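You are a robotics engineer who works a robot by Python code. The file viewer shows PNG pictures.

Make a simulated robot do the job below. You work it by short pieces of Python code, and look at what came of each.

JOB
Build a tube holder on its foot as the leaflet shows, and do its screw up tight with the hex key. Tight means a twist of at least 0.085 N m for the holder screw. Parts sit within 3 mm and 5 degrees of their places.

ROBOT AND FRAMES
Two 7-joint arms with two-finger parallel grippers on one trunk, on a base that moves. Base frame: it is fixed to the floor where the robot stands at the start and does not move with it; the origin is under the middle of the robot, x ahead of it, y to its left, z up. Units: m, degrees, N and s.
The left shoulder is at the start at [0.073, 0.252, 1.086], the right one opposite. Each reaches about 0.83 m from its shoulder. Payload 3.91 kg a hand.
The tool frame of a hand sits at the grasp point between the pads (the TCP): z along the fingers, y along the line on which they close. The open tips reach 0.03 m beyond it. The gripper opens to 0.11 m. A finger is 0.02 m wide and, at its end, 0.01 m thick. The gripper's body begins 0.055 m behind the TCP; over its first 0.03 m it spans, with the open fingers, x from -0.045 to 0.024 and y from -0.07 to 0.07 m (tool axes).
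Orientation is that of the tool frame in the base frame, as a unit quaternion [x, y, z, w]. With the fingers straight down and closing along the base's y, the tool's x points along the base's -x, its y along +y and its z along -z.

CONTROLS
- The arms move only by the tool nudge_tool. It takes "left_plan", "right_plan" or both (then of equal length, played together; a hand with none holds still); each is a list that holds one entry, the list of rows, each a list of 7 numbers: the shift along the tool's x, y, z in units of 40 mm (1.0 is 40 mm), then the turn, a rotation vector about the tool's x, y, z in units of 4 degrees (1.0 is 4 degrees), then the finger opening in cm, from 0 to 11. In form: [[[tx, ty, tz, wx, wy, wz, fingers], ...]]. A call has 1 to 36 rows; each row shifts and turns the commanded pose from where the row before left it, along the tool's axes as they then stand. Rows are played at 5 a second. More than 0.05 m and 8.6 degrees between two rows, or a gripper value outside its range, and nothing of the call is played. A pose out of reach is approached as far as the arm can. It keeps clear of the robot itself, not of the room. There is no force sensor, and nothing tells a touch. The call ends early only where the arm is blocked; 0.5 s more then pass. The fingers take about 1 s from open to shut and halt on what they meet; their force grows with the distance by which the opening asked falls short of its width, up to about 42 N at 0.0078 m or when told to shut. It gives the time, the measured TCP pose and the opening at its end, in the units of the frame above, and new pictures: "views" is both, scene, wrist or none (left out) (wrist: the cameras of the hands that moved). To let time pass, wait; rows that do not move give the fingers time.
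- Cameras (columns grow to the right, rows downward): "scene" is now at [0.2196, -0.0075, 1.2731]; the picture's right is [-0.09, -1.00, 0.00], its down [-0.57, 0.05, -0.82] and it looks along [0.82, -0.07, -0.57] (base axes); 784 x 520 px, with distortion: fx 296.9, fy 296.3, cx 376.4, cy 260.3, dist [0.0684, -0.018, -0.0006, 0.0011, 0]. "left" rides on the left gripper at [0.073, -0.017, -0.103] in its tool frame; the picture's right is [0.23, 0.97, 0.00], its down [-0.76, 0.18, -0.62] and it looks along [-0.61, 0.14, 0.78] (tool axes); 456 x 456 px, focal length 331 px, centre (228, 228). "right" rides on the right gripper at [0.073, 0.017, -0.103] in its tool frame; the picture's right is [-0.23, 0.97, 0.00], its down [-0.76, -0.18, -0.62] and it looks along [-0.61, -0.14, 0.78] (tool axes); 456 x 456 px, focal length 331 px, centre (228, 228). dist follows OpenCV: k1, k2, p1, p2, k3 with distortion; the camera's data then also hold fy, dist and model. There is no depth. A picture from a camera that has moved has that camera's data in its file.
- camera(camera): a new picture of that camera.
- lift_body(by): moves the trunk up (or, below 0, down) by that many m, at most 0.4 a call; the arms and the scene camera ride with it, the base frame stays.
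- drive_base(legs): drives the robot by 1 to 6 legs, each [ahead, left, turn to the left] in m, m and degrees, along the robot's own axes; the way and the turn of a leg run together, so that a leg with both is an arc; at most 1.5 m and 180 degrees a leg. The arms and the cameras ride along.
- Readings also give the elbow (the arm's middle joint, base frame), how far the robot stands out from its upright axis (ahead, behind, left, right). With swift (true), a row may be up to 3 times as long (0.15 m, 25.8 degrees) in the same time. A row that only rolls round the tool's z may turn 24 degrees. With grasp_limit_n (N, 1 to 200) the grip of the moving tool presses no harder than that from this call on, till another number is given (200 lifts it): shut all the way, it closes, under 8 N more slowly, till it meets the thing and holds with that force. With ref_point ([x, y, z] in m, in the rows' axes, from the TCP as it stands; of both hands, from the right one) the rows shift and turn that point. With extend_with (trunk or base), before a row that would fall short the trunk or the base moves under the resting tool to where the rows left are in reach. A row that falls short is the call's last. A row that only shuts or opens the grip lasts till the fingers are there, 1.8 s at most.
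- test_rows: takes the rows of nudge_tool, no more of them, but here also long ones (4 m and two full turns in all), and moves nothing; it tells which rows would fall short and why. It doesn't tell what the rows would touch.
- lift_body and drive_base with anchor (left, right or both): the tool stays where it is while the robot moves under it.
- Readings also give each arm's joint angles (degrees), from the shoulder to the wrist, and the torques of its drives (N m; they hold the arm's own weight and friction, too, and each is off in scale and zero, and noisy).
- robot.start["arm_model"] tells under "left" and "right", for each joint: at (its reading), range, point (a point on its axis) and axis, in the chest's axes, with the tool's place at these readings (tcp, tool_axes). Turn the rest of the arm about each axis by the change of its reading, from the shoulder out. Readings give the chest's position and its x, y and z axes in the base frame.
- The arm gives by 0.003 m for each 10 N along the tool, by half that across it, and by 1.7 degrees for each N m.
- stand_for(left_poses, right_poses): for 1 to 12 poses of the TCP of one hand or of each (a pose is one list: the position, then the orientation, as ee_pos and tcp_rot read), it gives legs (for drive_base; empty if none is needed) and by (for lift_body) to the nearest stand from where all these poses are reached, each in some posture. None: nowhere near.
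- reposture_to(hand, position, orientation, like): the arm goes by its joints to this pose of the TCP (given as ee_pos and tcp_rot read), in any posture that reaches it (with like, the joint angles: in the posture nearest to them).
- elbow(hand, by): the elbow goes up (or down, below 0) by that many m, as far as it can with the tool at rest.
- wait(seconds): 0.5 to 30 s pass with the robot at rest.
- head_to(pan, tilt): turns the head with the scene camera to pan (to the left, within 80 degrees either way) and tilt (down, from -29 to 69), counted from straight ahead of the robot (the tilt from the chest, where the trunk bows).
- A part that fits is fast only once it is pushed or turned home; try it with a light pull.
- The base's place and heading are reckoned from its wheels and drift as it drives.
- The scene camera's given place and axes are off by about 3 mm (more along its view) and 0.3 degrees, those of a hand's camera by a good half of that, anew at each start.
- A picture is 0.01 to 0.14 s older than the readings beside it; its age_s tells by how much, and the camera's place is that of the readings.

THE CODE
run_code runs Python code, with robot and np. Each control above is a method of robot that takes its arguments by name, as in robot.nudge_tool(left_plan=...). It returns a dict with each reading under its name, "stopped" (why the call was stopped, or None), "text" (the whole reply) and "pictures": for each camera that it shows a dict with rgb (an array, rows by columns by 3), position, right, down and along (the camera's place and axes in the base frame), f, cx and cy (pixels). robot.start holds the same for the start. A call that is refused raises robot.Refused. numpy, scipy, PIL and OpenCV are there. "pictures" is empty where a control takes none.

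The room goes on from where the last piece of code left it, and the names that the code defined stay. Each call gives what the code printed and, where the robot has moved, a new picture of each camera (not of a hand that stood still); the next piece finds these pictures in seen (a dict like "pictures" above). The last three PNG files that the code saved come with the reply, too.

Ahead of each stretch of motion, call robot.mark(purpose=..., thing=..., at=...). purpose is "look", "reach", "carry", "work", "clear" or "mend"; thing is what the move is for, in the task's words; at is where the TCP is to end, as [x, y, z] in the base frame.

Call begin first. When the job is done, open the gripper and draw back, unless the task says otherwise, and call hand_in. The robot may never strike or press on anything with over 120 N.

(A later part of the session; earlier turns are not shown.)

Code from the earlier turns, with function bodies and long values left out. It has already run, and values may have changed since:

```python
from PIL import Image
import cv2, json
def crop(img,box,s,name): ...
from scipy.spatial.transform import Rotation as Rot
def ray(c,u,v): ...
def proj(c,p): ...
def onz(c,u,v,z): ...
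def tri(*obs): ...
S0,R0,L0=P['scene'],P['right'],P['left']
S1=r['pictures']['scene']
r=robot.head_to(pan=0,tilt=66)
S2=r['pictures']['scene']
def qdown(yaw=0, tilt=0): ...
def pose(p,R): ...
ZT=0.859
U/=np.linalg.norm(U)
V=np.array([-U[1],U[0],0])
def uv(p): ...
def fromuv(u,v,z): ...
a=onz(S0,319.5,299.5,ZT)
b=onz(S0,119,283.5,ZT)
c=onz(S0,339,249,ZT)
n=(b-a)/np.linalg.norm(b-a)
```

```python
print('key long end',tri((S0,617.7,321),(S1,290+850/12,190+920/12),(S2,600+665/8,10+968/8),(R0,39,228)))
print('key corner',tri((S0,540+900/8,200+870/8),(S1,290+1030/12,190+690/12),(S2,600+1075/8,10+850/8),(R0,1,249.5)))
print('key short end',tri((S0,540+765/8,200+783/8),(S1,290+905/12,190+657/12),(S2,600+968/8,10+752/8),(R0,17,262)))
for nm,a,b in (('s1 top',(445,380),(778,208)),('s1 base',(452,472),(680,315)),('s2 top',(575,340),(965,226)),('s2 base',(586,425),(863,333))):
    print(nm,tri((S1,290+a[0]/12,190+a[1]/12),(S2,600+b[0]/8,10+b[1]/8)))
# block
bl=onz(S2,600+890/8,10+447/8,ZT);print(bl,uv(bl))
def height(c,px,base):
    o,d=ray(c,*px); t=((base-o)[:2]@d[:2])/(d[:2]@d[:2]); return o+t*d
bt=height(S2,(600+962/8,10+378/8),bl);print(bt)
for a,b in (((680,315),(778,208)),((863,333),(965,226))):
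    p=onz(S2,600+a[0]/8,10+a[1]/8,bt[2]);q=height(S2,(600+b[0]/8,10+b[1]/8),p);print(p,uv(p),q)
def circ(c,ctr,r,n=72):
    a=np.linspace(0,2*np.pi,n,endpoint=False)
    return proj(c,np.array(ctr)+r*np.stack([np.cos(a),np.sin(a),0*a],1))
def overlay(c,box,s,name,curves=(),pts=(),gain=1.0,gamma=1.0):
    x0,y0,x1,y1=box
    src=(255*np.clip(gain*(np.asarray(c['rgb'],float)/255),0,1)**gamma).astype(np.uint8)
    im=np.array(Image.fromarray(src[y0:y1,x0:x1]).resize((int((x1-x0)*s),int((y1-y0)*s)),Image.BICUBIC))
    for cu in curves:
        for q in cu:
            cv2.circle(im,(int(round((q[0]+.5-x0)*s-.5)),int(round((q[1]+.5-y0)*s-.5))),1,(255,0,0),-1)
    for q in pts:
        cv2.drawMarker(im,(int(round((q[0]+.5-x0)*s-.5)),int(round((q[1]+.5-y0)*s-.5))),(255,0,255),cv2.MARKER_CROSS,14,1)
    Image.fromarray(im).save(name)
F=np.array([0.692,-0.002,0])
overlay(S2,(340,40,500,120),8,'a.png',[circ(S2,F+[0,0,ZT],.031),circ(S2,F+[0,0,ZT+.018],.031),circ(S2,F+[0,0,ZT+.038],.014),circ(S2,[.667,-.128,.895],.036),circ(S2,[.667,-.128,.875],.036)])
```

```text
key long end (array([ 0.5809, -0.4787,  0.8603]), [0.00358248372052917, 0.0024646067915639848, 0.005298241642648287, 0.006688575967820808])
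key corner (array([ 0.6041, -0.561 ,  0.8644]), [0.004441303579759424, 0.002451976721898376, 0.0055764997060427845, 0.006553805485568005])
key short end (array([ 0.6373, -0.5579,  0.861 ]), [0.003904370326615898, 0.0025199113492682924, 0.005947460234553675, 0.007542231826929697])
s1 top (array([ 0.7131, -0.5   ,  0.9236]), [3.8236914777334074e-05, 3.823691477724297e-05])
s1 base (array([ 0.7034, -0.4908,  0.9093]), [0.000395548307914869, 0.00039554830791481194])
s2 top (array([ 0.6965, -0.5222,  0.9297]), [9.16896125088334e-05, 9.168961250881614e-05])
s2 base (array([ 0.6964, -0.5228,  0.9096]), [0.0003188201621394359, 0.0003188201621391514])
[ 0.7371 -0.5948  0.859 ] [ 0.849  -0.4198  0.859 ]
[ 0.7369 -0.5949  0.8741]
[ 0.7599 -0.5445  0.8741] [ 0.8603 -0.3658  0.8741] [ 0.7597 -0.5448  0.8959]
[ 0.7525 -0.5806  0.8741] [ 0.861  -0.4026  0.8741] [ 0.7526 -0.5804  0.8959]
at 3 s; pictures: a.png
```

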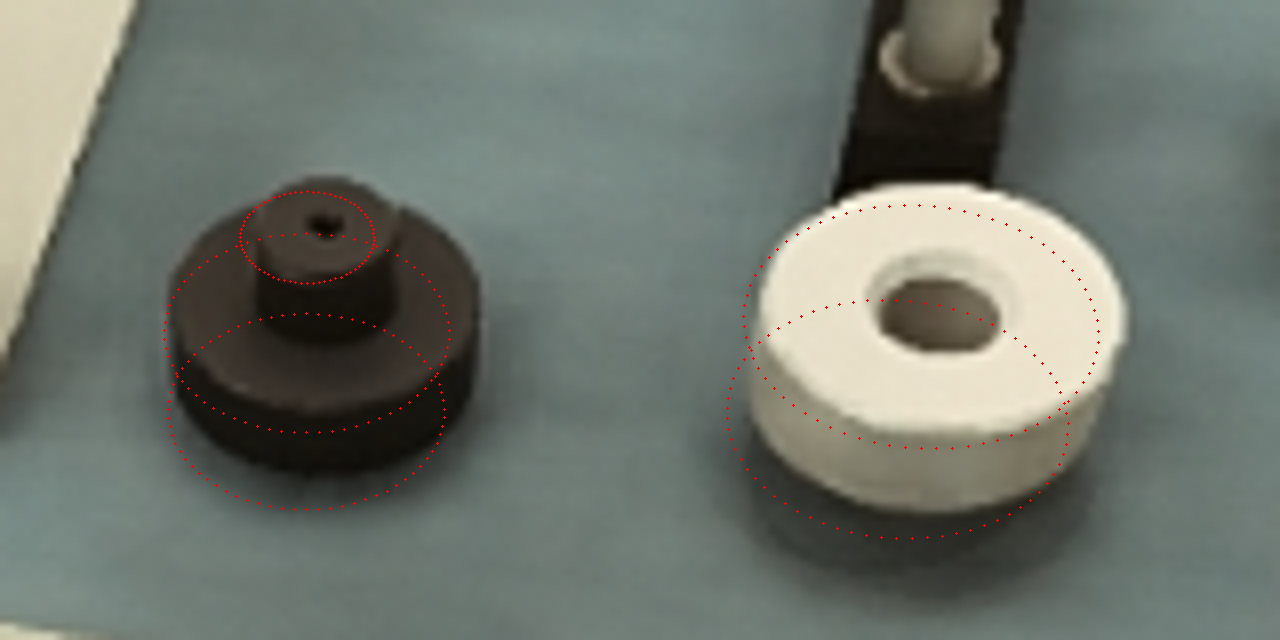

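```python
from scipy.optimize import least_squares
AM=robot.start['arm_model']
st=dict(robot.start)
def chest(s=None):
    s=s or st
    return np.array(s['chest position']),np.array(s['chest axes']).T
def fk(h,q,ch=None):
    m=AM[h];cp,cR=ch or chest()
    R=np.eye(3);t=np.zeros(3);pts=[]
    for i in range(7):
        a=np.array(m['axis'][i]);a=a/np.linalg.norm(a);p=np.array(m['point'][i])
        pts.append(cp+cR@(R@p+t))
        Ri=Rot.from_rotvec(a*np.radians(q[i]-m['at'][i])).as_matrix()
        t=t+R@(p-Ri@p);R=R@Ri
    return cp+cR@(R@np.array(m['tcp'])+t),Rot.from_matrix(cR@R@np.array(m['tool_axes']).T),np.array(pts)
for h in('left','right'):
    p,R,pts=fk(h,st[h+'_joint angles']);print(p,R.as_quat(),pts)
def chest_at(x,y,hd,dz=0):
    Rz=Rot.from_euler('z',hd,degrees=True).as_matrix()
    return np.array([x,y,dz])+Rz@np.array([0.0584,0,1.0966]),Rz@np.array(robot.start['chest axes']).T
def ik(h,p,R,q0,ch=None,w=1e-4):
    lo,hi=np.array(AM[h]['range']).T;q0=np.clip(q0,lo+1.01,hi-1.01)
    def f(q):
        a,B,_=fk(h,q,ch);return np.r_[(a-p),(B*R.inv()).as_rotvec()*.2,w*np.radians(q-q0)]
    s=least_squares(f,q0,bounds=(lo+1,hi-1));return s.x,float(np.linalg.norm(s.fun[:6]))
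def track(h,poses,q0,ch=None,n=6,show=True):
    q=np.array(q0,float);p0,R0_,_=fk(h,q,ch)
    for p,R in poses:
        p=np.array(p,float);rv=(R*R0_.inv()).as_rotvec();worst=0
        for k in range(1,n+1):
            q,e=ik(h,p0+(p-p0)*k/n,Rot.from_rotvec(rv*k/n)*R0_,q,ch,w=1e-3);worst=max(worst,e)
        if show:print(p,'q',np.round(q),'err %.4f %.4f'%(e,worst),'elbow',fk(h,q,ch)[2][3],'v %.3f'%(fk(h,q,ch)[2][3]@V))
        p0,R0_=p,R
    return q
qL=st['left_joint angles'];qR=st['right_joint angles']
for yaw in(-60,-90,60,120):
    print(yaw);track('left',[([.32,.27,1.08],qdown(yaw))],qL)
for stand in((.33,0,10),(.33,0,0),(.30,0,15),(.36,0,10)):
    print(stand);ch=chest_at(*stand)
    track('right',[([1.038,-.2,1.0],qdown(20)),([1.038,-.2,.89],qdown(20)),([.85,-.15,1.03],qdown(20)),([.695,0,.905],qdown(25)),([.85,-.2,1.03],qdown(20)),([1.054,-.4,.89],qdown(0)),([.76,-.545,.92],qdown(-12))],qR,ch)
```

```text
[0.5273 0.168  1.1594] [-0.0004  1.     -0.      0.0001] [[0.0725 0.1818 1.0864]
 [0.0725 0.2518 1.0864]
 [0.1494 0.2998 1.1282]
 [0.341  0.3853 1.2339]
 [0.4144 0.3287 1.2783]
 [0.5272 0.168  1.3494]
 [0.5272 0.1679 1.2944]]
[ 0.4117 -0.13    1.1622] [0.0012 1.     0.0003 0.0002] [[ 0.0725 -0.1822  1.0864]
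 [ 0.0725 -0.2522  1.0864]
 [ 0.1525 -0.3026  1.1185]
 [ 0.3483 -0.3959  1.2085]
 [ 0.3859 -0.3174  1.2632]
 [ 0.4116 -0.1302  1.3523]
 [ 0.4116 -0.1301  1.2972]]
-60
[0.32 0.27 1.08] q [ 144.   65.  -75.  133.  -57.  108. -165.] err 0.0000 0.0000 elbow [0.2225 0.5413 1.1595] v 0.577
-90
[0.32 0.27 1.08] q [ 127.   57.  -53.  138.  -56.  114. -171.] err 0.0471 0.0471 elbow [0.2728 0.5162 1.127 ] v 0.563
60
[0.32 0.27 1.08] q [160.  66. -93. 133. -55. 102. -49.] err 0.0000 0.0000 elbow [0.2012 0.5429 1.1884] v 0.574
120
[0.32 0.27 1.08] q [ 168.   65. -102.  133.  -54.   99.    9.] err 0.0000 0.0000 elbow [0.1896 0.5418 1.2041] v 0.570
(0.33, 0, 10)
[ 1.038 -0.2    1.   ] q [ 128.   32.  -83.   53.  -91.  102. -169.] err 0.0000 0.0000 elbow [ 0.7657 -0.331   1.1271] v -0.156
[ 1.038 -0.2    0.89 ] q [ 118.   34.  -85.   57.  -94.   91. -167.] err 0.0000 0.0000 elbow [ 0.7643 -0.3427  1.0744] v -0.168
[ 0.85 -0.15  1.03] q [ 130.   48.  -78.  106.  -79.  106. -129.] err 0.0000 0.0000 elbow [ 0.7246 -0.4175  1.1306] v -0.250
[0.695 0.    0.905] q [119.  26. -87. 127. -90.  93. -94.] err 0.0000 0.0000 elbow [ 0.7764 -0.2974  1.0799] v -0.121
[ 0.85 -0.2   1.03] q [ 129.   55.  -77.  108.  -79.  107. -135.] err 0.0000 0.0000 elbow [ 0.6996 -0.4519  1.1241] v -0.289
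[ 1.054 -0.4    0.89 ] q [ 121.   46.  -91.   43.  -90.   88. -171.] err 0.0095 0.0095 elbow [ 0.7359 -0.405   1.0851] v -0.235
[ 0.76  -0.545  0.92 ] q [ 124.  104.  -89.  104.  -90.   95. -158.] err 0.0000 0.0000 elbow [ 0.4534 -0.5692  1.0838] v -0.457
(0.33, 0, 0)
[ 1.038 -0.2    1.   ] q [ 129.   14.  -87.   41.  -90.   97. -171.] err 0.0187 0.0187 elbow [ 0.7315 -0.3061  1.1364] v -0.139
[ 1.038 -0.2    0.89 ] q [ 121.   15.  -92.   42.  -90.   87. -171.] err 0.0136 0.0171 elbow [ 0.7347 -0.3098  1.0857] v -0.142
[ 0.85 -0.15  1.03] q [ 134.   33.  -85.   95.  -77.  101. -136.] err 0.0000 0.0000 elbow [ 0.6925 -0.408   1.1572] v -0.247
[0.695 0.    0.905] q [ 125.   14.  -92.  118.  -87.   87. -102.] err 0.0000 0.0000 elbow [ 0.7347 -0.3059  1.1081] v -0.138
[ 0.85 -0.2   1.03] q [ 134.   40.  -85.   98.  -78.  102. -141.] err 0.0000 0.0000 elbow [ 0.6721 -0.4428  1.1513] v -0.286
[ 1.054 -0.4    0.89 ] q [ 121.   29.  -93.   34.  -90.   84. -171.] err 0.0288 0.0288 elbow [ 0.7122 -0.3848  1.0861] v -0.220
[ 0.76  -0.545  0.92 ] q [ 124.   87.  -89.   99.  -89.   94. -155.] err 0.0000 0.0048 elbow [ 0.4543 -0.5826  1.0894] v -0.470
(0.3, 0, 15)
[ 1.038 -0.2    1.   ] q [ 130.   36.  -87.   50.  -90.  101. -171.] err 0.0027 0.0027 elbow [ 0.7558 -0.3174  1.1319] v -0.145
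[ 1.038 -0.2    0.89 ] q [ 120.   38.  -89.   53.  -91.   90. -170.] err 0.0000 0.0013 elbow [ 0.7563 -0.3262  1.0813] v -0.154
[ 0.85 -0.15  1.03] q [ 133.   54.  -83.  105.  -78.  105. -132.] err 0.0000 0.0000 elbow [ 0.7099 -0.412   1.1362] v -0.247
[0.695 0.    0.905] q [122.  34. -90. 127. -89.  90. -97.] err 0.0000 0.0000 elbow [ 0.7633 -0.3011  1.093 ] v -0.127
[ 0.85 -0.2   1.03] q [ 133.   61.  -82.  106.  -79.  106. -138.] err 0.0000 0.0000 elbow [ 0.6854 -0.4447  1.1289] v -0.285
[ 1.054 -0.4    0.89 ] q [ 121.   51.  -93.   42.  -90.   86. -171.] err 0.0183 0.0183 elbow [ 0.7266 -0.3927  1.0864] v -0.225
[ 0.76  -0.545  0.92 ] q [ 125.  108.  -89.  101.  -90.   95. -160.] err 0.0000 0.0000 elbow [ 0.4529 -0.5576  1.0811] v -0.446
(0.36, 0, 10)
[ 1.038 -0.2    1.   ] q [ 127.   38.  -82.   66.  -90.  103. -162.] err 0.0000 0.0000 elbow [ 0.7849 -0.3629  1.1215] v -0.183
[ 1.038 -0.2    0.89 ] q [ 117.   39.  -84.   69.  -94.   92. -160.] err 0.0000 0.0000 elbow [ 0.7823 -0.3728  1.0714] v -0.193
[ 0.85 -0.15  1.03] q [ 130.   50.  -77.  113.  -77.  106. -124.] err 0.0000 0.0000 elbow [ 0.7484 -0.427   1.1293] v -0.254
[0.695 0.    0.905] q [119.  24. -87. 131. -89.  93. -88.] err 0.0000 0.0000 elbow [ 0.8083 -0.2868  1.08  ] v -0.104
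[ 0.85 -0.2   1.03] q [ 129.   58.  -76.  115.  -77.  107. -131.] err 0.0000 0.0000 elbow [ 0.7204 -0.4625  1.1222] v -0.294
[ 1.054 -0.4    0.89 ] q [ 117.   51.  -84.   53.  -94.   91. -168.] err 0.0000 0.0000 elbow [ 0.7471 -0.4331  1.0746] v -0.260
[ 0.76  -0.545  0.92 ] q [ 117.  110.  -83.  109.  -88.   92. -158.] err 0.0000 0.0000 elbow [ 0.4525 -0.5681  1.0961] v -0.456
at 3 s; pictures: none, as the robot has not moved
```

```python
from scipy.spatial.transform import Slerp
from scipy.ndimage import gaussian_filter1d
cmd={h:[np.array(st[h+'_ee_pos']),Rot.from_quat(st[h+'_tcp_rot']),11.0] for h in('left','right')}
hist=[]
def upd(r):
    for k,v in r.items():
        if k not in('pictures','text'): st[k]=v
    hist.append(r); return r
def meas(h): return np.array(st[h+'_ee_pos']),Rot.from_quat(st[h+'_tcp_rot'])
def sync(h): cmd[h][0],cmd[h][1]=meas(h)
def path(h,wps,v=0.04,w=7.5,n=None,rnd=0.0,ease=True):
    # wps: (p,R,g); None keeps the value before
    p,R,g=cmd[h];ps,Rs,gs=[p],[R],[g]
    for a in wps:
        a=list(a)+[None]*(3-len(a))
        ps.append(ps[-1] if a[0] is None else np.array(a[0],float));Rs.append(Rs[-1] if a[1] is None else a[1]);gs.append(gs[-1] if a[2] is None else a[2])
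    ps=np.array(ps)
    d=[max(np.linalg.norm(ps[i+1]-ps[i])/v,np.degrees((Rs[i+1]*Rs[i].inv()).magnitude())/w,1e-3) for i in range(len(ps)-1)]
    T=np.r_[0,np.cumsum(d)];tt=np.linspace(0,T[-1],801)
    PP=np.stack([np.interp(tt,T,ps[:,k]) for k in range(3)],1)
    if rnd>0 and len(ps)>2:
        sg=rnd/(tt[1]-tt[0]);m=800
        E=np.r_[2*PP[0]-PP[m:0:-1],PP,2*PP[-1]-PP[-2:-m-2:-1]];PP=gaussian_filter1d(E,sg,axis=0)[m:m+801]
    N=n or max(1,int(np.ceil(T[-1]+(1.5 if ease else 0))))
    wt=np.ones(N)
    if ease and N>=4: wt[0]=.5;wt[-1]=.3;wt[-2]=.7
    s=np.clip(np.cumsum(wt)/wt.sum()*T[-1],0,T[-1])
    sl=Slerp(T,Rot.concatenate(Rs))
    return [(np.array([np.interp(x,tt,PP[:,k]) for k in range(3)]),sl(x),float(np.interp(x,T,gs))) for x in s]
def torows(h,poses):
    p,R,g=cmd[h];rows=[]
    for p2,R2,g2 in poses:
        rows.append([float(x) for x in list(R.inv().apply(p2-p)/.04)+list(np.degrees((R.inv()*R2).as_rotvec())/4)+[np.clip(g2,0,11)]]);p,R=p2,R2
    return rows
def report(hs=('left','right')):
    for h in hs:
        p,R=meas(h)
        print(h,'p',p,'dp mm',np.round((p-cmd[h][0])*1e3,1),'dR deg',np.round(np.degrees((R*cmd[h][1].inv()).as_rotvec()),2),'w',st[h+'_gripper_width'],'q',st[h+'_joint angles'],'elbow',st[h+'_elbow'],'v %.3f'%(np.array(st[h+'_elbow'])@V),'tq',st[h+'_joint torques'])
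    print('clock',st['clock'],'base',st['robot x, y, heading'],'out',st['stands out'],'chest',st['chest position'],'stopped',st['stopped'])
def play(left=None,right=None,test=False,quiet=False,**kw):
    pl={h:list(x) for h,x in(('left',left),('right',right)) if x}
    N=max(len(x) for x in pl.values())
    for h in pl: pl[h]+= [pl[h][-1]]*(N-len(pl[h]))
    args={h+'_plan':[torows(h,x)] for h,x in pl.items()}
    if test:
        r=robot.test_rows(**args);print(N,'rows:',r['text']);return r
    r=upd(robot.nudge_tool(**args,**kw))
    for h,x in pl.items(): cmd[h]=list(x[-1])
    if r['stopped']: print('STOPPED',r['stopped'],r['text'][:600])
    if not quiet: report(pl.keys())
    return r
pl=path('left',[([.31,.27,1.08],qdown(-55))]);pr=path('right',[([.60,-.29,1.06],qdown(0),9.5)],n=len(pl))
play(pl,pr,test=True)
q=track('right',[([.60,-.29,1.06],qdown(0))],qR)
for px in((417.5,203),(415,229)):
    print(px)
nb=onz(S2,340+705/6,285/6,ZT+.015);print('nozzle base',nb,uv(nb),'top',height(S2,(340+770/6,18/6),nb))
```

```text
9 rows: every row is in reach
[ 0.6  -0.29  1.06] q [ 133.   38.  -81.   72.  -86.  109. -145.] err 0.0000 0.0000 elbow [ 0.3458 -0.4337  1.1497] v -0.348
(417.5, 203)
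(415, 229)
nozzle base [ 0.7828 -0.1493  0.874 ] [0.7966 0.0249 0.874 ] top [ 0.7828 -0.1495  0.9407]
at 3 s; pictures: scene
```

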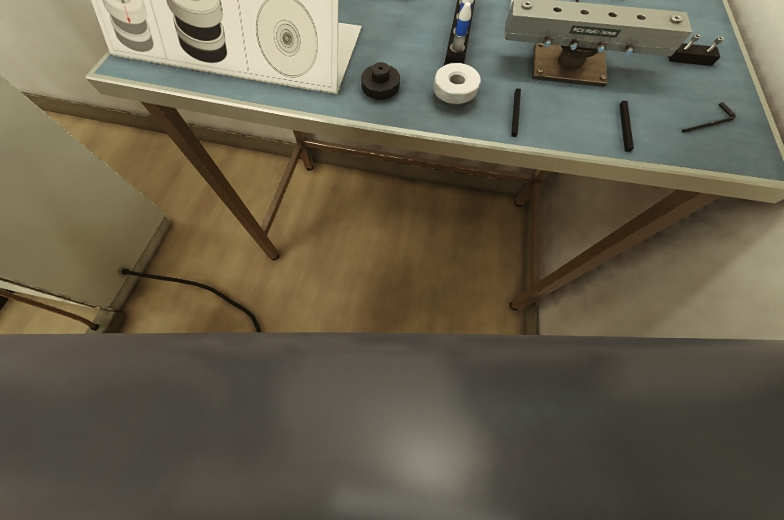

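```python
robot.mark(purpose="reach",thing="white ring (left hand drawn back from the leaflet)",at=[0.60,-0.29,1.06])
r=play(pl,pr)
```

```text
STOPPED stopped in row 7 (left hand): the arm was blocked; the commanded pose is now the measured one clock: 4.8
left_ee_pos: [0.396, 0.2261, 1.1117]
left_tcp_rot: [0.287, 0.958, 0.002, 0.004]
left_gripper_width: 0.11
left_joint angles: [145.9, 50.8, -79.3, 116.6, -61.5, 108.4, -141.4]
left_joint torques: [9.07, -0.4, 8.1, -3.84, -0.18, 0.08, -0.16]
left_elbow: [0.2795, 0.4922, 1.1885]
right_ee_pos: [0.5271, -0.2262, 1.1024]
right_tcp_rot: [0.0, 1.0, -0.003, 0.002]
right_gripper_width: 0.0991
right_joint angles: [145.5, 39.3, -90.1, 89.1, -71.0, 105.7, -127.6]
right_joint torques: [20.63, -2.71, 8.46, -1.51, 0.27, -0.01, -0.22]
right_elbow: [0.3235, -0.4395, 1.2032]
left joints allow a turn ab
left p [0.396  0.2261 1.1117] dp mm [ 86.  -43.9  31.7] dR deg [-0.01 -0.52 21.65] w 0.11 q [145.9, 50.8, -79.3, 116.6, -61.5, 108.4, -141.4] elbow [0.2795, 0.4922, 1.1885] v 0.541 tq [9.07, -0.4, 8.1, -3.84, -0.18, 0.08, -0.16]
right p [ 0.5271 -0.2262  1.1024] dp mm [-72.9  63.8  42.4] dR deg [-0.34 -0.23 -0.  ] w 0.0991 q [145.5, 39.3, -90.1, 89.1, -71.0, 105.7, -127.6] elbow [0.3235, -0.4395, 1.2032] v -0.358 tq [20.63, -2.71, 8.46, -1.51, 0.27, -0.01, -0.22]
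clock 4.8 base [-0.003, -0.0002, -0.0] out [0.579, 0.306, 0.559, 0.508] chest [0.0565, 0.0008, 1.0961] stopped stopped in row 7 (left hand): the arm was blocked; the commanded pose is now the measured one
at 5 s; pictures: scene, right, left
```

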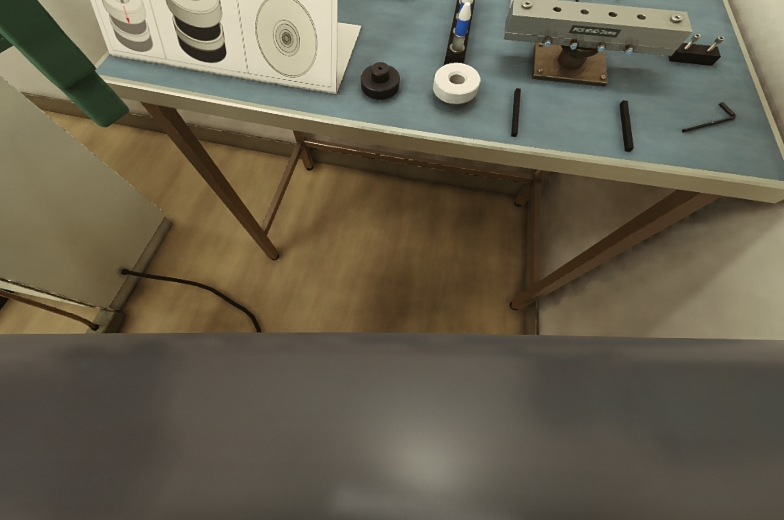

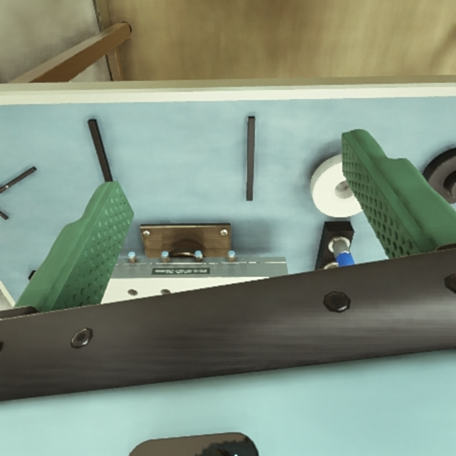

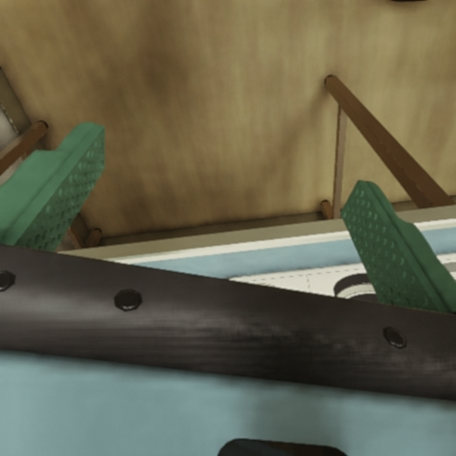

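```python
print(r['text'])
R1=seen['right'];L1=seen['left']
sync('left');sync('right');cmd['right'][2]=9.9
robot.mark(purpose="look",thing="what blocked the left arm",at=[0.396,0.226,1.112])
r=upd(robot.head_to(pan=70,tilt=25));S3=r['pictures']['scene']
```

```text
clock: 4.8
left_ee_pos: [0.396, 0.2261, 1.1117]
left_tcp_rot: [0.287, 0.958, 0.002, 0.004]
left_gripper_width: 0.11
left_joint angles: [145.9, 50.8, -79.3, 116.6, -61.5, 108.4, -141.4]
left_joint torques: [9.07, -0.4, 8.1, -3.84, -0.18, 0.08, -0.16]
left_elbow: [0.2795, 0.4922, 1.1885]
right_ee_pos: [0.5271, -0.2262, 1.1024]
right_tcp_rot: [0.0, 1.0, -0.003, 0.002]
right_gripper_width: 0.0991
right_joint angles: [145.5, 39.3, -90.1, 89.1, -71.0, 105.7, -127.6]
right_joint torques: [20.63, -2.71, 8.46, -1.51, 0.27, -0.01, -0.22]
right_elbow: [0.3235, -0.4395, 1.2032]
left joints allow a turn about the tool's z of: [30.0, -320.0]
right joints allow a turn about the tool's z of: [310.0, -40.0]
trunk travel left (down, up): [-0.35, 0.164]
robot x, y, heading: [-0.003, -0.0002, -0.0]
stands out: [0.579, 0.306, 0.559, 0.508]
chest position: [0.0565, 0.0008, 1.0961]
chest axes: [[0.859, 0.0, -0.512], [0.0003, 1.0, 0.0005], [0.512, -0.0006, 0.859]]
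head pan, tilt: [0.0, 66.0]
stopped in row 7 (left hand): the arm was blocked; the commanded pose is now the measured one
at 7 s; pictures: scene
```

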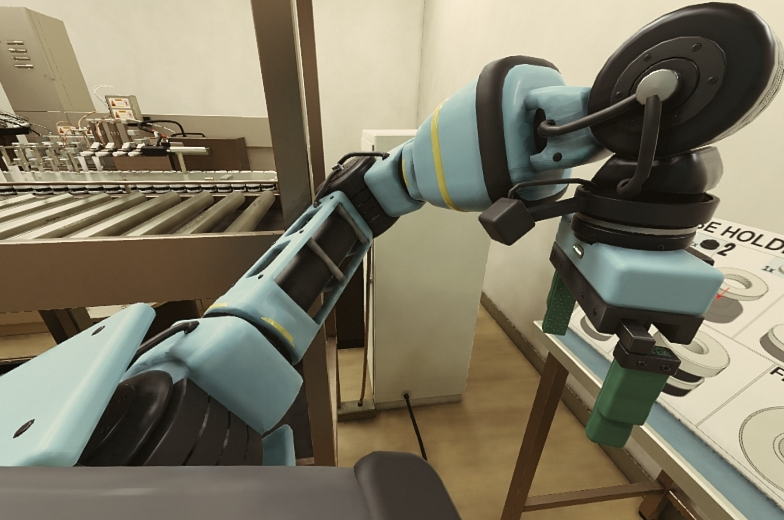

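```python
print({a:b for a,b in S3.items() if a!='rgb'})
overlay(S3,(180,0,480,480),2.5,'a.png',gamma=.8)
for nm,px in dict(postL_top=(251,0),postM_top=(293,0),postR_top=(311,0),postL=(283,230),postR=(326,170),lowR=(339,450),lowL=(305,400),lowM=(330,450),beamT0=(0,241),beamT1=(280,232),beamB0=(0,311),beamB1=(215,303)).items():
    o,d=ray(S3,*px)
    print(nm,'heading %.1f'%np.degrees(np.arctan2(d[1],d[0])),[uv(o+d*(v-o@V)/(d@V)) for v in(.62,.66,.70)])
print('cab floor',uv(onz(S3,375,405,0)),uv(onz(S3,462,397,0)))
for f in (0,.5,1):
    q,e=ik('left',np.array([.396,.2261,1.1117])+f*np.array([-.053,.024,-.019]),qdown(-33-f*13),st['left_joint angles'],w=1e-3);print(uv(fk('left',q)[2][3]))
```

```text
{'position': array([0.1645, 0.0861, 1.2886]), 'right': array([ 0.9396, -0.3422, -0.0009]), 'down': array([-0.1455, -0.3972, -0.9061]), 'along': array([ 0.3097,  0.8515, -0.423 ]), 'f': 296.9, 'cx': 376.4, 'cy': 260.3, 'fy': 296.3, 'dist': array([ 0.0684, -0.018 , -0.0006,  0.0011,  0.    ]), 'model': 'radial', 'age_s': 0.032}
postL_top heading 87.8 [array([0.0503, 0.62  , 1.4183]), array([0.043 , 0.66  , 1.4287]), array([0.0357, 0.7   , 1.4391])]
postM_top heading 82.1 [array([0.1011, 0.62  , 1.4208]), array([0.0979, 0.66  , 1.4314]), array([0.0946, 0.7   , 1.442 ])]
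postR_top heading 79.5 [array([0.1234, 0.62  , 1.4218]), array([0.1219, 0.66  , 1.4325]), array([0.1204, 0.7   , 1.4431])]
postL heading 88.2 [array([0.0461, 0.62  , 1.1201]), array([0.0385, 0.66  , 1.1066]), array([0.0308, 0.7   , 1.0931])]
postR heading 79.3 [array([0.1257, 0.62  , 1.2175]), array([0.1244, 0.66  , 1.2118]), array([0.1231, 0.7   , 1.2061])]
lowR heading 81.0 [array([0.1107, 0.62  , 0.5296]), array([0.1083, 0.66  , 0.4689]), array([0.1058, 0.7   , 0.4082])]
lowL heading 88.5 [array([0.0437, 0.62  , 0.7144]), array([0.0358, 0.66  , 0.6684]), array([0.028 , 0.7   , 0.6225])]
lowM heading 83.5 [array([0.0886, 0.62  , 0.5343]), array([0.0843, 0.66  , 0.474 ]), array([0.0801, 0.7   , 0.4136])]
beamT0 heading 122.1 [array([-0.3538,  0.62  ,  1.1185]), array([-0.3934,  0.66  ,  1.1049]), array([-0.433 ,  0.7   ,  1.0913])]
beamT1 heading 88.8 [array([0.0407, 0.62  , 1.1167]), array([0.0327, 0.66  , 1.103 ]), array([0.0246, 0.7   , 1.0892])]
beamB0 heading 125.1 [array([-0.4071,  0.62  ,  0.9997]), array([-0.451 ,  0.66  ,  0.9766]), array([-0.4949,  0.7   ,  0.9535])]
beamB1 heading 102.3 [array([-0.0902,  0.62  ,  0.9852]), array([-0.1087,  0.66  ,  0.9609]), array([-0.1273,  0.7   ,  0.9366])]
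cab floor [0.2694 1.1653 0.    ] [0.7166 1.158  0.    ]
[0.1694 0.5411 1.1906]
[0.1503 0.5538 1.1819]
[0.1296 0.5651 1.1731]
at 7 s; pictures: a.png
```

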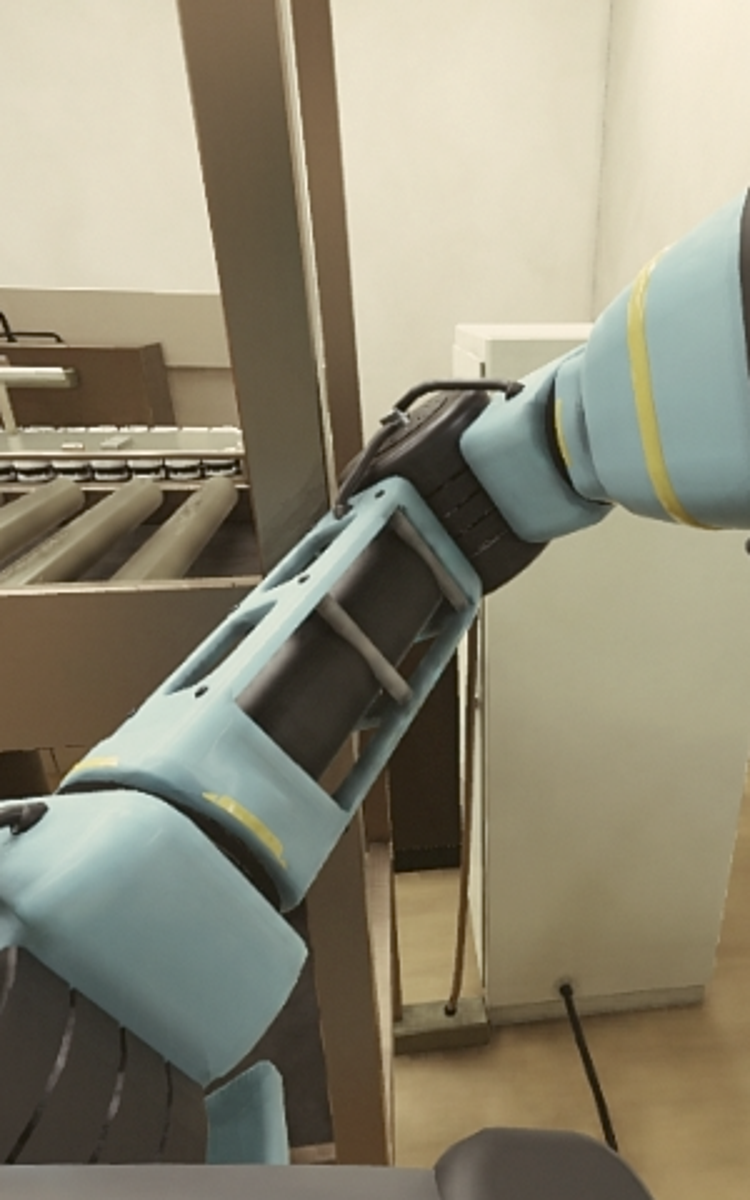

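```python
print('last nozzle',uv(onz(S0,418.5,203,.941)))
qR=st['right_joint angles']
for stand in((.32,-.02,12),(.32,-.05,15),(.33,-.04,15)):
    print(stand);ch=chest_at(*stand)
    track('right',[([1.0,-.2,1.0],qdown(15)),([1.04,-.203,.89],qdown(15)),([.85,-.15,1.03],qdown(20)),([.695,0,.905],qdown(25)),([.85,-.2,1.03],qdown(10)),([1.056,-.403,.89],qdown(-10,0)),([1.056,-.403,.89],qdown(-10,12))],qR,ch)
```

```text
last nozzle [0.9668 0.0282 0.941 ]
(0.32, -0.02, 12)
[ 1.  -0.2  1. ] q [ 134.   39.  -95.   68.  -81.   97. -154.] err 0.0000 0.0000 elbow [ 0.7498 -0.376   1.1485] v -0.204
[ 1.04  -0.203  0.89 ] q [ 124.   34.  -98.   55.  -85.   86. -162.] err 0.0000 0.0000 elbow [ 0.7666 -0.3455  1.0966] v -0.170
[ 0.85 -0.15  1.03] q [ 140.   48.  -92.  105.  -74.   99. -130.] err 0.0000 0.0000 elbow [ 0.7203 -0.4248  1.1659] v -0.258
[0.695 0.    0.905] q [130.  25. -97. 124. -85.  83. -94.] err 0.0000 0.0000 elbow [ 0.7744 -0.2962  1.1311] v -0.120
[ 0.85 -0.2   1.03] q [ 141.   55.  -92.  107.  -75.  100. -125.] err 0.0000 0.0000 elbow [ 0.6965 -0.4605  1.1578] v -0.298
[ 1.056 -0.403  0.89 ] q [ 123.   43.  -98.   35.  -84.   87. -166.] err 0.0000 0.0000 elbow [ 0.7476 -0.3953  1.091 ] v -0.223
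[ 1.056 -0.403  0.89 ] q [ 124.   54.  -99.   58.  -91.   75. -153.] err 0.0000 0.0000 elbow [ 0.7138 -0.4509  1.0946] v -0.284
(0.32, -0.05, 15)
[ 1.  -0.2  1. ] q [ 135.   41.  -95.   71.  -81.   97. -150.] err 0.0000 0.0000 elbow [ 0.7637 -0.3943  1.1486] v -0.218
[ 1.04  -0.203  0.89 ] q [ 124.   36.  -98.   59.  -85.   86. -157.] err 0.0000 0.0000 elbow [ 0.779  -0.3669  1.098 ] v -0.188
[ 0.85 -0.15  1.03] q [ 140.   48.  -92.  106.  -74.   98. -126.] err 0.0000 0.0000 elbow [ 0.7404 -0.4337  1.1669] v -0.262
[0.695 0.    0.905] q [130.  23. -97. 122. -85.  83. -92.] err 0.0000 0.0000 elbow [ 0.7888 -0.2918  1.1322] v -0.113
[ 0.85 -0.2   1.03] q [ 141.   56.  -92.  109.  -74.  100. -121.] err 0.0000 0.0000 elbow [ 0.7173 -0.472   1.1592] v -0.304
[ 1.056 -0.403  0.89 ] q [ 124.   49.  -99.   47.  -84.   87. -158.] err 0.0000 0.0000 elbow [ 0.7496 -0.4373  1.095 ] v -0.263
[ 1.056 -0.403  0.89 ] q [ 125.   58. -100.   65.  -92.   75. -148.] err 0.0000 0.0000 elbow [ 0.7208 -0.4803  1.0969] v -0.312
(0.33, -0.04, 15)
[ 1.  -0.2  1. ] q [ 135.   44.  -95.   75.  -81.   97. -149.] err 0.0000 0.0000 elbow [ 0.7677 -0.3988  1.1479] v -0.222
[ 1.04  -0.203  0.89 ] q [ 124.   39.  -98.   64.  -85.   86. -156.] err 0.0000 0.0000 elbow [ 0.7835 -0.3738  1.099 ] v -0.194
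[ 0.85 -0.15  1.03] q [ 141.   50.  -92.  109.  -73.   99. -125.] err 0.0000 0.0000 elbow [ 0.7442 -0.4348  1.1656] v -0.262
[0.695 0.    0.905] q [130.  24. -97. 125. -85.  82. -90.] err 0.0000 0.0000 elbow [ 0.7982 -0.2885  1.133 ] v -0.108
[ 0.85 -0.2   1.03] q [ 141.   58.  -92.  112.  -74.  100. -120.] err 0.0000 0.0000 elbow [ 0.7197 -0.4725  1.1563] v -0.304
[ 1.056 -0.403  0.89 ] q [ 124.   52.  -99.   51.  -84.   87. -157.] err 0.0000 0.0000 elbow [ 0.7503 -0.4429  1.0954] v -0.269
[ 1.056 -0.403  0.89 ] q [ 125.   61.  -99.   68.  -92.   76. -147.] err 0.0000 0.0000 elbow [ 0.7212 -0.4819  1.0963] v -0.313
at 7 s; pictures: none, as the robot has not moved
```

```python
robot.mark(purpose="reach",thing="white ring",at=[0.89,-0.13,1.10])
upd(robot.head_to(pan=-22,tilt=48))
r=upd(robot.drive_base(legs=[[0.3137,-0.0917,15]]))
print(r['text'][-420:])
sync('left');sync('right');report()
S4=r['pictures']['scene']
```

```text
8, 105.9, -127.7]
right_joint torques: [20.53, -1.83, 8.36, -1.19, 0.29, -0.09, -0.16]
right_elbow: [0.7544, -0.3867, 1.2024]
trunk travel left (down, up): [-0.35, 0.164]
robot x, y, heading: [0.3268, -0.0502, 15.2]
stands out: [0.579, 0.306, 0.559, 0.507]
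chest position: [0.3831, -0.0337, 1.097]
chest axes: [[0.8288, 0.2263, -0.5118], [-0.2634, 0.9647, 0.0002], [0.4938, 0.1346, 0.8591]]
head pan, tilt: [-22.0, 48.0]
left p [0.6493 0.275  1.1112] dp mm [0. 0. 0.] dR deg [0. 0. 0.] w 0.11 q [145.9, 50.8, -79.4, 116.5, -61.6, 108.4, -141.3] elbow [0.4703, 0.5039, 1.1925] v 0.594 tq [9.34, -2.17, 8.06, -3.94, -0.1, 0.07, -0.12]
right p [ 0.8944 -0.1261  1.1041] dp mm [0. 0. 0.] dR deg [0. 0. 0.] w 0.0969 q [145.4, 39.1, -90.0, 88.8, -70.8, 105.9, -127.7] elbow [0.7544, -0.3867, 1.2024] v -0.213 tq [20.53, -1.83, 8.36, -1.19, 0.29, -0.09, -0.16]
clock 11.3 base [0.3268, -0.0502, 15.2] out [0.579, 0.306, 0.559, 0.507] chest [0.3831, -0.0337, 1.097] stopped None
at 11 s; pictures: scene, right, left
```

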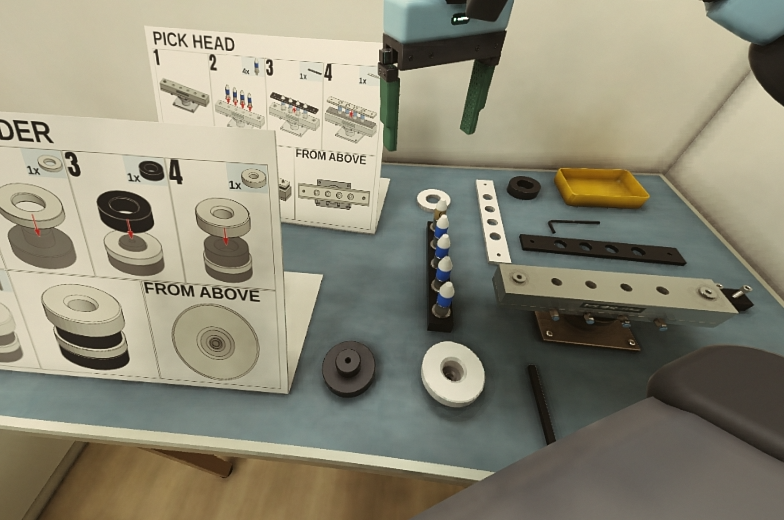

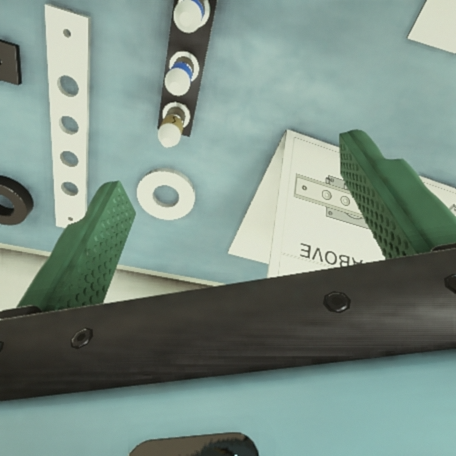

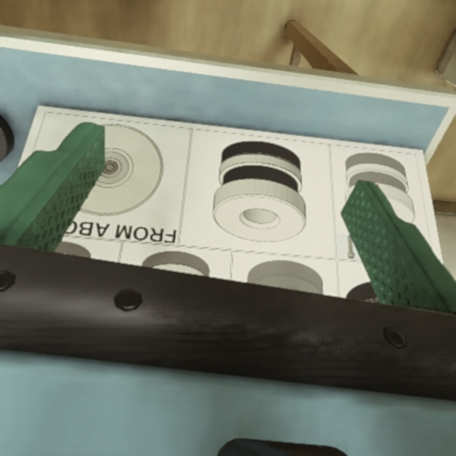

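```python
R2=seen['right'];L2=seen['left']
overlay(S4,(0,120,300,400),4.5,'a.png')
overlay(S4,(310,320,500,420),7,'b.png',gamma=.8)
overlay(R2,(120,90,230,230),8,'c.png')
print('wring',tri((S4,433.5,198),(R2,166,195)))
print('plate hole',tri((S4,485,185.5),(R2,70.5,219.5)), tri((S4,496.5,254),(R2,67,33)))
print('leaf2 corner',tri((S4,374.5,234.5),(R2,287.5,129)))
```

```text
wring (array([ 1.0314, -0.1981,  0.8777]), [0.003822114580261299, 0.003822114580261304])
plate hole (array([ 1.0917, -0.335 ,  0.8541]), [0.00508793169643108, 0.005087931696431057]) (array([ 0.8718, -0.2755,  0.8639]), [0.002486216969152622, 0.002486216969152509])
leaf2 corner (array([ 0.9511, -0.0651,  0.8641]), [0.003897931610130525, 0.003897931610130535])
at 11 s; pictures: a.png, b.png, c.png
```

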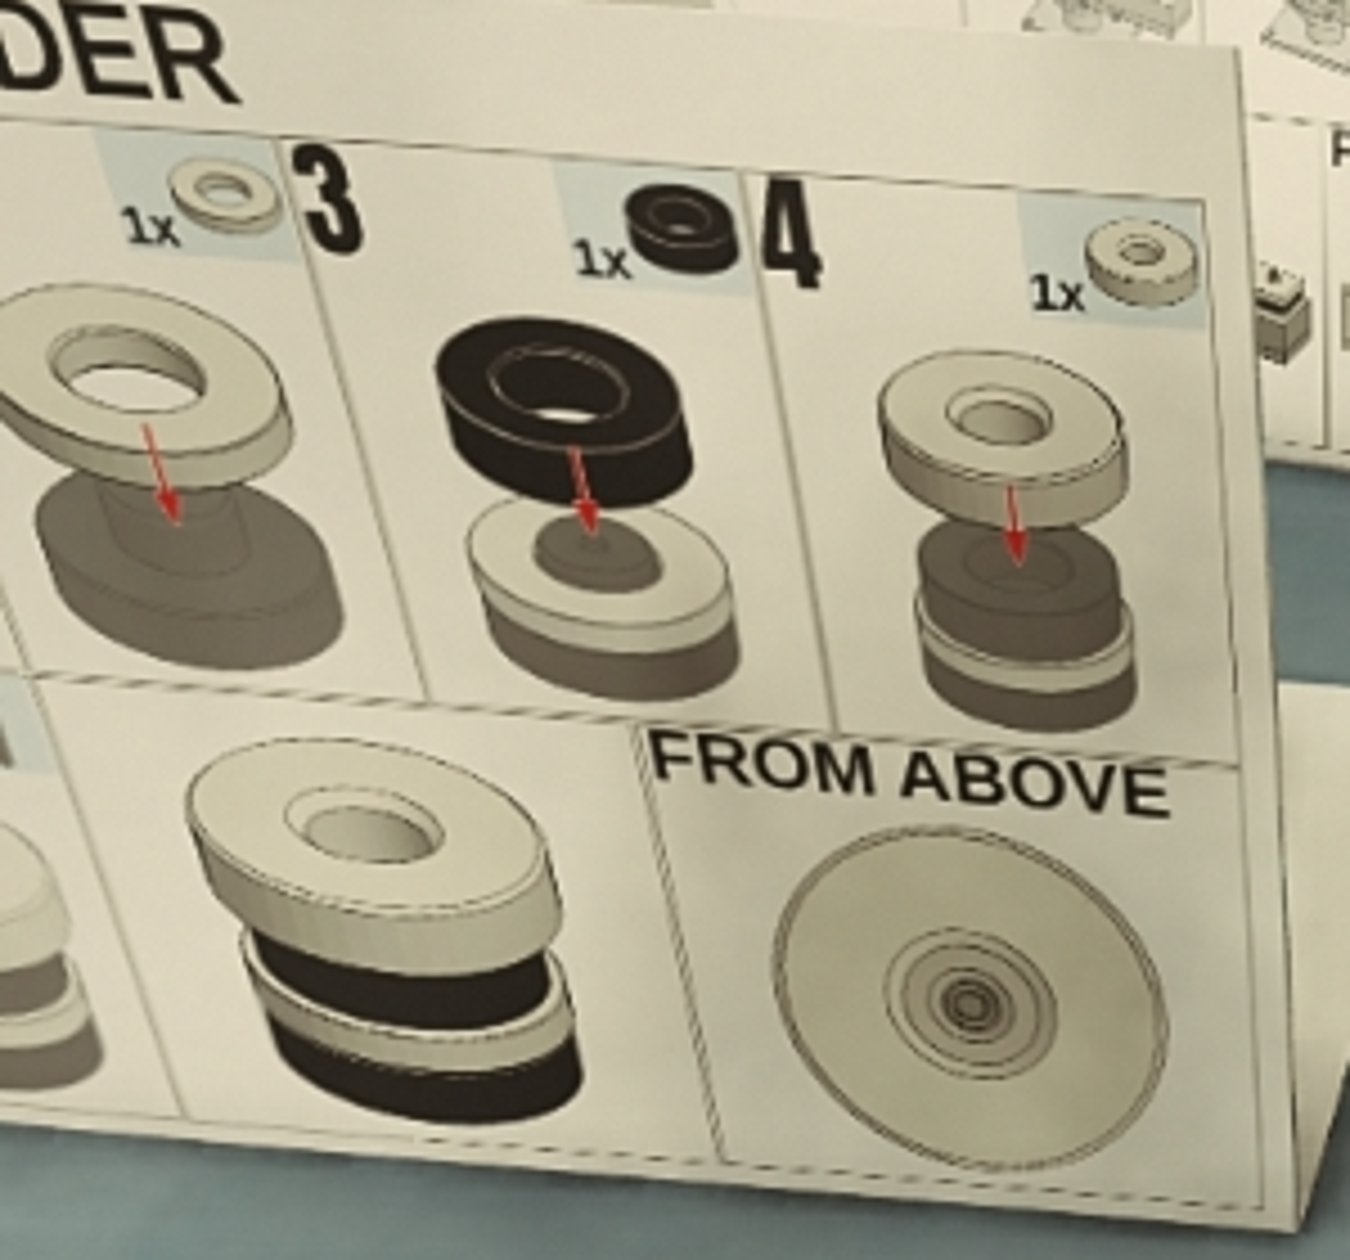

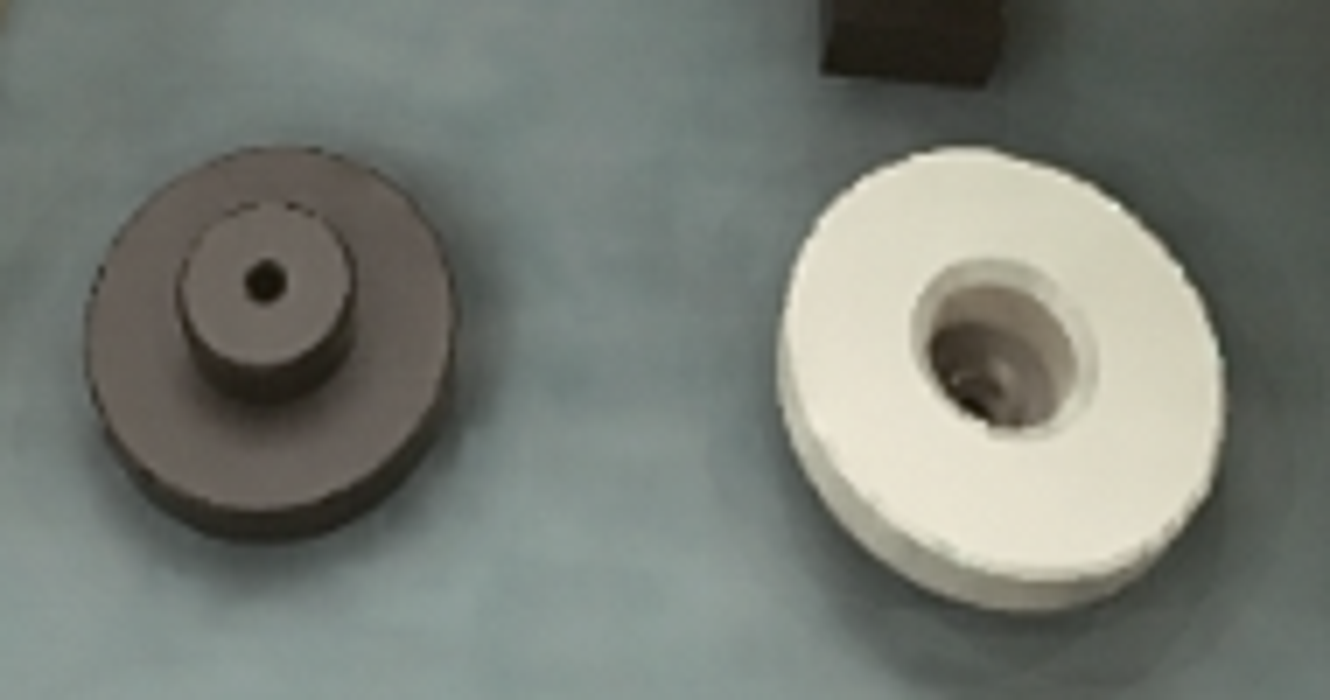

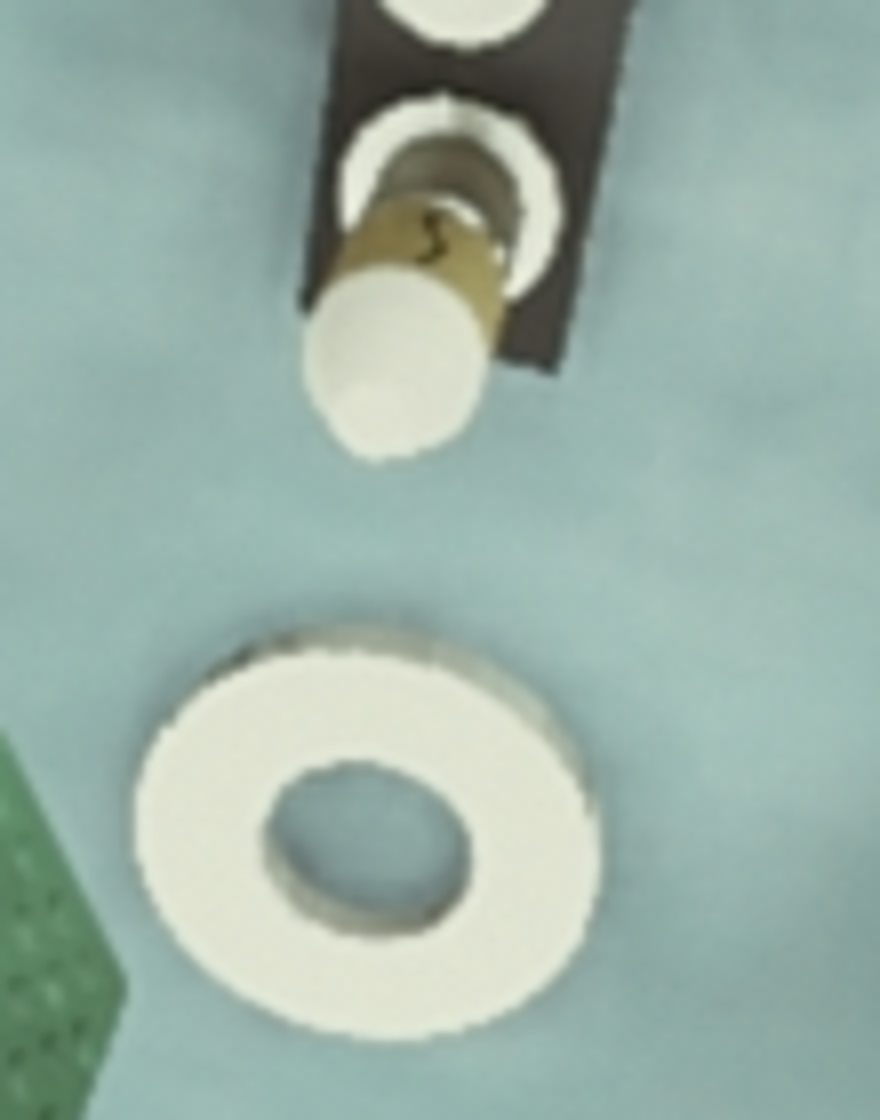

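```python
print(onz(R2,166,195.3,.868),onz(S4,433.5,198,.868))
cmd['right'][2]=9.7
robot.mark(purpose="reach",thing="white ring",at=[1.036,-0.197,0.95])
p=path('right',[([1.02,-.195,1.02],qdown(15),9.4),([1.036,-.197,.95],None,9.4)],rnd=.7)
t=play(right=p,test=True)
if 'every row' in t['text']: r=play(right=p)
```

```text
[ 1.0398 -0.1966  0.868 ] [ 1.0424 -0.2061  0.868 ]
8 rows: every row is in reach
right p [ 1.0346 -0.1967  0.9491] dp mm [-1.4  0.3 -0.9] dR deg [0.   0.   0.17] w 0.0944 q [128.7, 37.6, -96.0, 62.7, -83.7, 92.0, -154.9] elbow [0.7815, -0.3717, 1.1272] v -0.192 tq [24.05, -1.01, 7.49, 0.91, 0.1, -0.26, -0.16]
clock 13.3 base [0.3271, -0.0502, 15.2] out [0.693, 0.306, 0.56, 0.499] chest [0.3805, -0.0336, 1.0989] stopped None
at 13 s; pictures: scene, right
```

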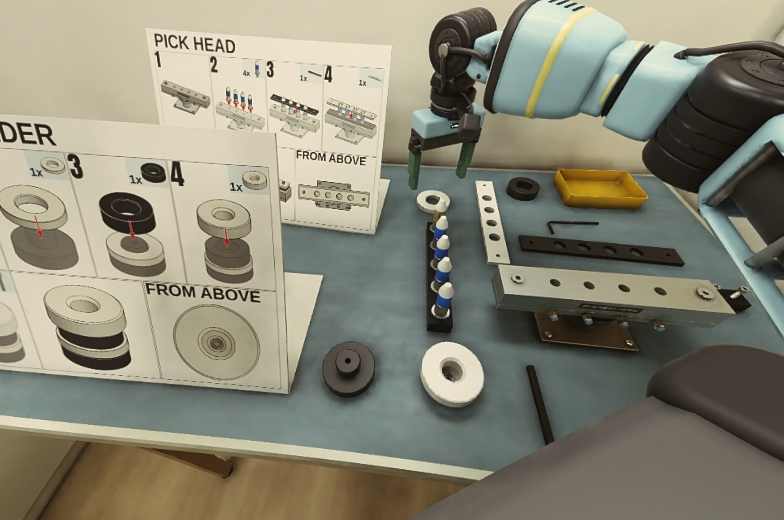

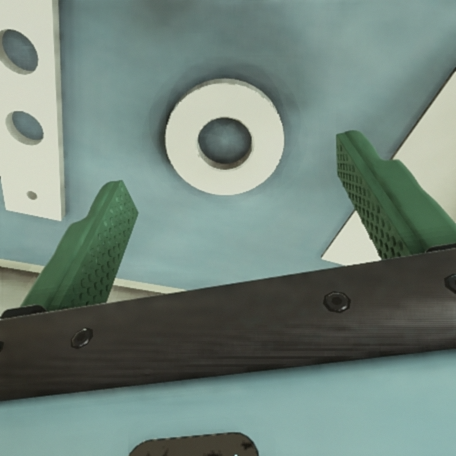

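```python
from scipy.ndimage import map_coordinates, gaussian_filter
R3=seen['right'];S5=seen['scene'];R3['tcp']=meas('right')
def cpts(ctr,r,a): return np.array(ctr)+r*np.stack([np.cos(a),np.sin(a),0*a],1)
def edges(c,ctr,r,arc=(0,360),n=60,sr=3,sign=0,thr=4,ch=None,rel=True):
    # arc in degrees, counted from the direction away from the camera
    im=np.asarray(c['rgb'],float);im=im.mean(2) if ch is None else im@np.array(ch,float);im=gaussian_filter(im,.6)
    d=np.array(ctr)-c['position'];a0=np.arctan2(d[1],d[0]) if rel else 0
    a=a0+np.radians(np.linspace(arc[0],arc[1],n,endpoint=False))
    q=proj(c,cpts(ctr,r,a));t=proj(c,cpts(ctr,r,a+1e-3))-q;t/=np.linalg.norm(t,axis=1)[:,None]
    nn=np.stack([t[:,1],-t[:,0]],1);o=proj(c,cpts(ctr,r*1.01,a))-q;nn*=np.sign((nn*o).sum(1))[:,None]
    s=np.arange(-sr,sr+.01,.1);out=[]
    for qi,ni,ti in zip(q,nn,t):
        if not(3<qi[0]<im.shape[1]-4 and 3<qi[1]<im.shape[0]-4):continue
        pr=sum(map_coordinates(im,[(qi[1]+s*ni[1]+k*ti[1]),(qi[0]+s*ni[0]+k*ti[0])],order=3,mode='nearest') for k in(-.7,0,.7))/3
        g=np.gradient(pr,s);g=np.abs(g) if sign==0 else g*sign
        k=np.argmax(g)
        if g[k]>thr and 1<k<len(s)-2: out.append(qi+s[k]*ni)
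    return np.array(out)
def backz(c,pts,z): return np.array([onz(c,u,v,z) for u,v in pts])
def fitc(c,pts,z,r=None):
    B=backz(c,pts,z)[:,:2];m=B.mean(0)
    f=lambda x:(np.linalg.norm(B-x[:2],axis=1)-(r or x[2]))*1e3
    s=least_squares(f,np.r_[m,.02],loss='soft_l1',f_scale=.2)
    return np.r_[s.x[:2],z],(r or s.x[2]),float(np.median(np.abs(s.fun)))
def findc(c,ctr,r,it=3,fixr=False,sr=4,**k):
    for i in range(it):
        e=edges(c,ctr,r,sr=sr if i==0 else min(sr,2),**k);ctr,r,res=fitc(c,e,ctr[2],r if fixr else None)
    return ctr,r,res,e
E={}
for nm,c,g in(('R2',R2,onz(R2,166,195.3,.868)),('R3',R3,onz(R3,225,139,.868))):
    ctr,r_,res,e=findc(c,g,.034,arc=(-110,110),sign=-1,sr=5);E[nm]=e;print(nm,ctr,r_,res,len(e))
for z in(.86,.865,.87,.875):
    print(z,fitc(R2,E['R2'],z),fitc(R3,E['R3'],z))
print('plate hole',tri((R3,32,195.5),(R2,70.5,219.5)),'leaf corner',tri((R3,321,258.5),(R2,228.5,253)))
overlay(R3,(150,60,300,210),7,'a.png',[circ(R3,ctr,r_),circ(R3,ctr-[0,0,.008],r_),circ(R3,ctr,.015)])
overlay(R3,(60,110,420,260),3.5,'b.png',pts=proj(R3,[R3['tcp'][0]+R3['tcp'][1].apply([x,y,.03]) for x in(-.01,.01) for y in(-.0472,.0472)]),gamma=.8)
```

```text
R2 [ 1.0414 -0.1974  0.868 ] 0.034852807591858756 0.09456125927556625 60
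R3 [ 1.0438 -0.1986  0.868 ] 0.03487777653817766 0.03978267408228514 60
0.86 (array([ 1.0466, -0.199 ,  0.86  ]), np.float64(0.03567856555364635), 0.09674614148163715) (array([ 1.0474, -0.1985,  0.86  ]), np.float64(0.03639752954554412), 0.04157335456168171)
0.865 (array([ 1.0433, -0.198 ,  0.865 ]), np.float64(0.03516246667638394), 0.09538133144558827) (array([ 1.0452, -0.1985,  0.865 ]), np.float64(0.03544768372852585), 0.040453692971891)
0.87 (array([ 1.0401, -0.197 ,  0.87  ]), np.float64(0.03464636829958063), 0.09401404401095798) (array([ 1.0429, -0.1986,  0.87  ]), np.float64(0.03449783853287832), 0.039335655709078765)
0.875 (array([ 1.0368, -0.196 ,  0.875 ]), np.float64(0.03413027037584906), 0.09264425687172811) (array([ 1.0406, -0.1986,  0.875 ]), np.float64(0.03354799400272767), 0.038219307714172646)
plate hole (array([ 1.0815, -0.3218,  0.8694]), [0.0010400015849183792, 0.001040001584918406]) leaf corner (array([ 1.1444, -0.117 ,  0.8556]), [0.0010813235197138231, 0.001081323519713818])
at 13 s; pictures: a.png, b.png
```

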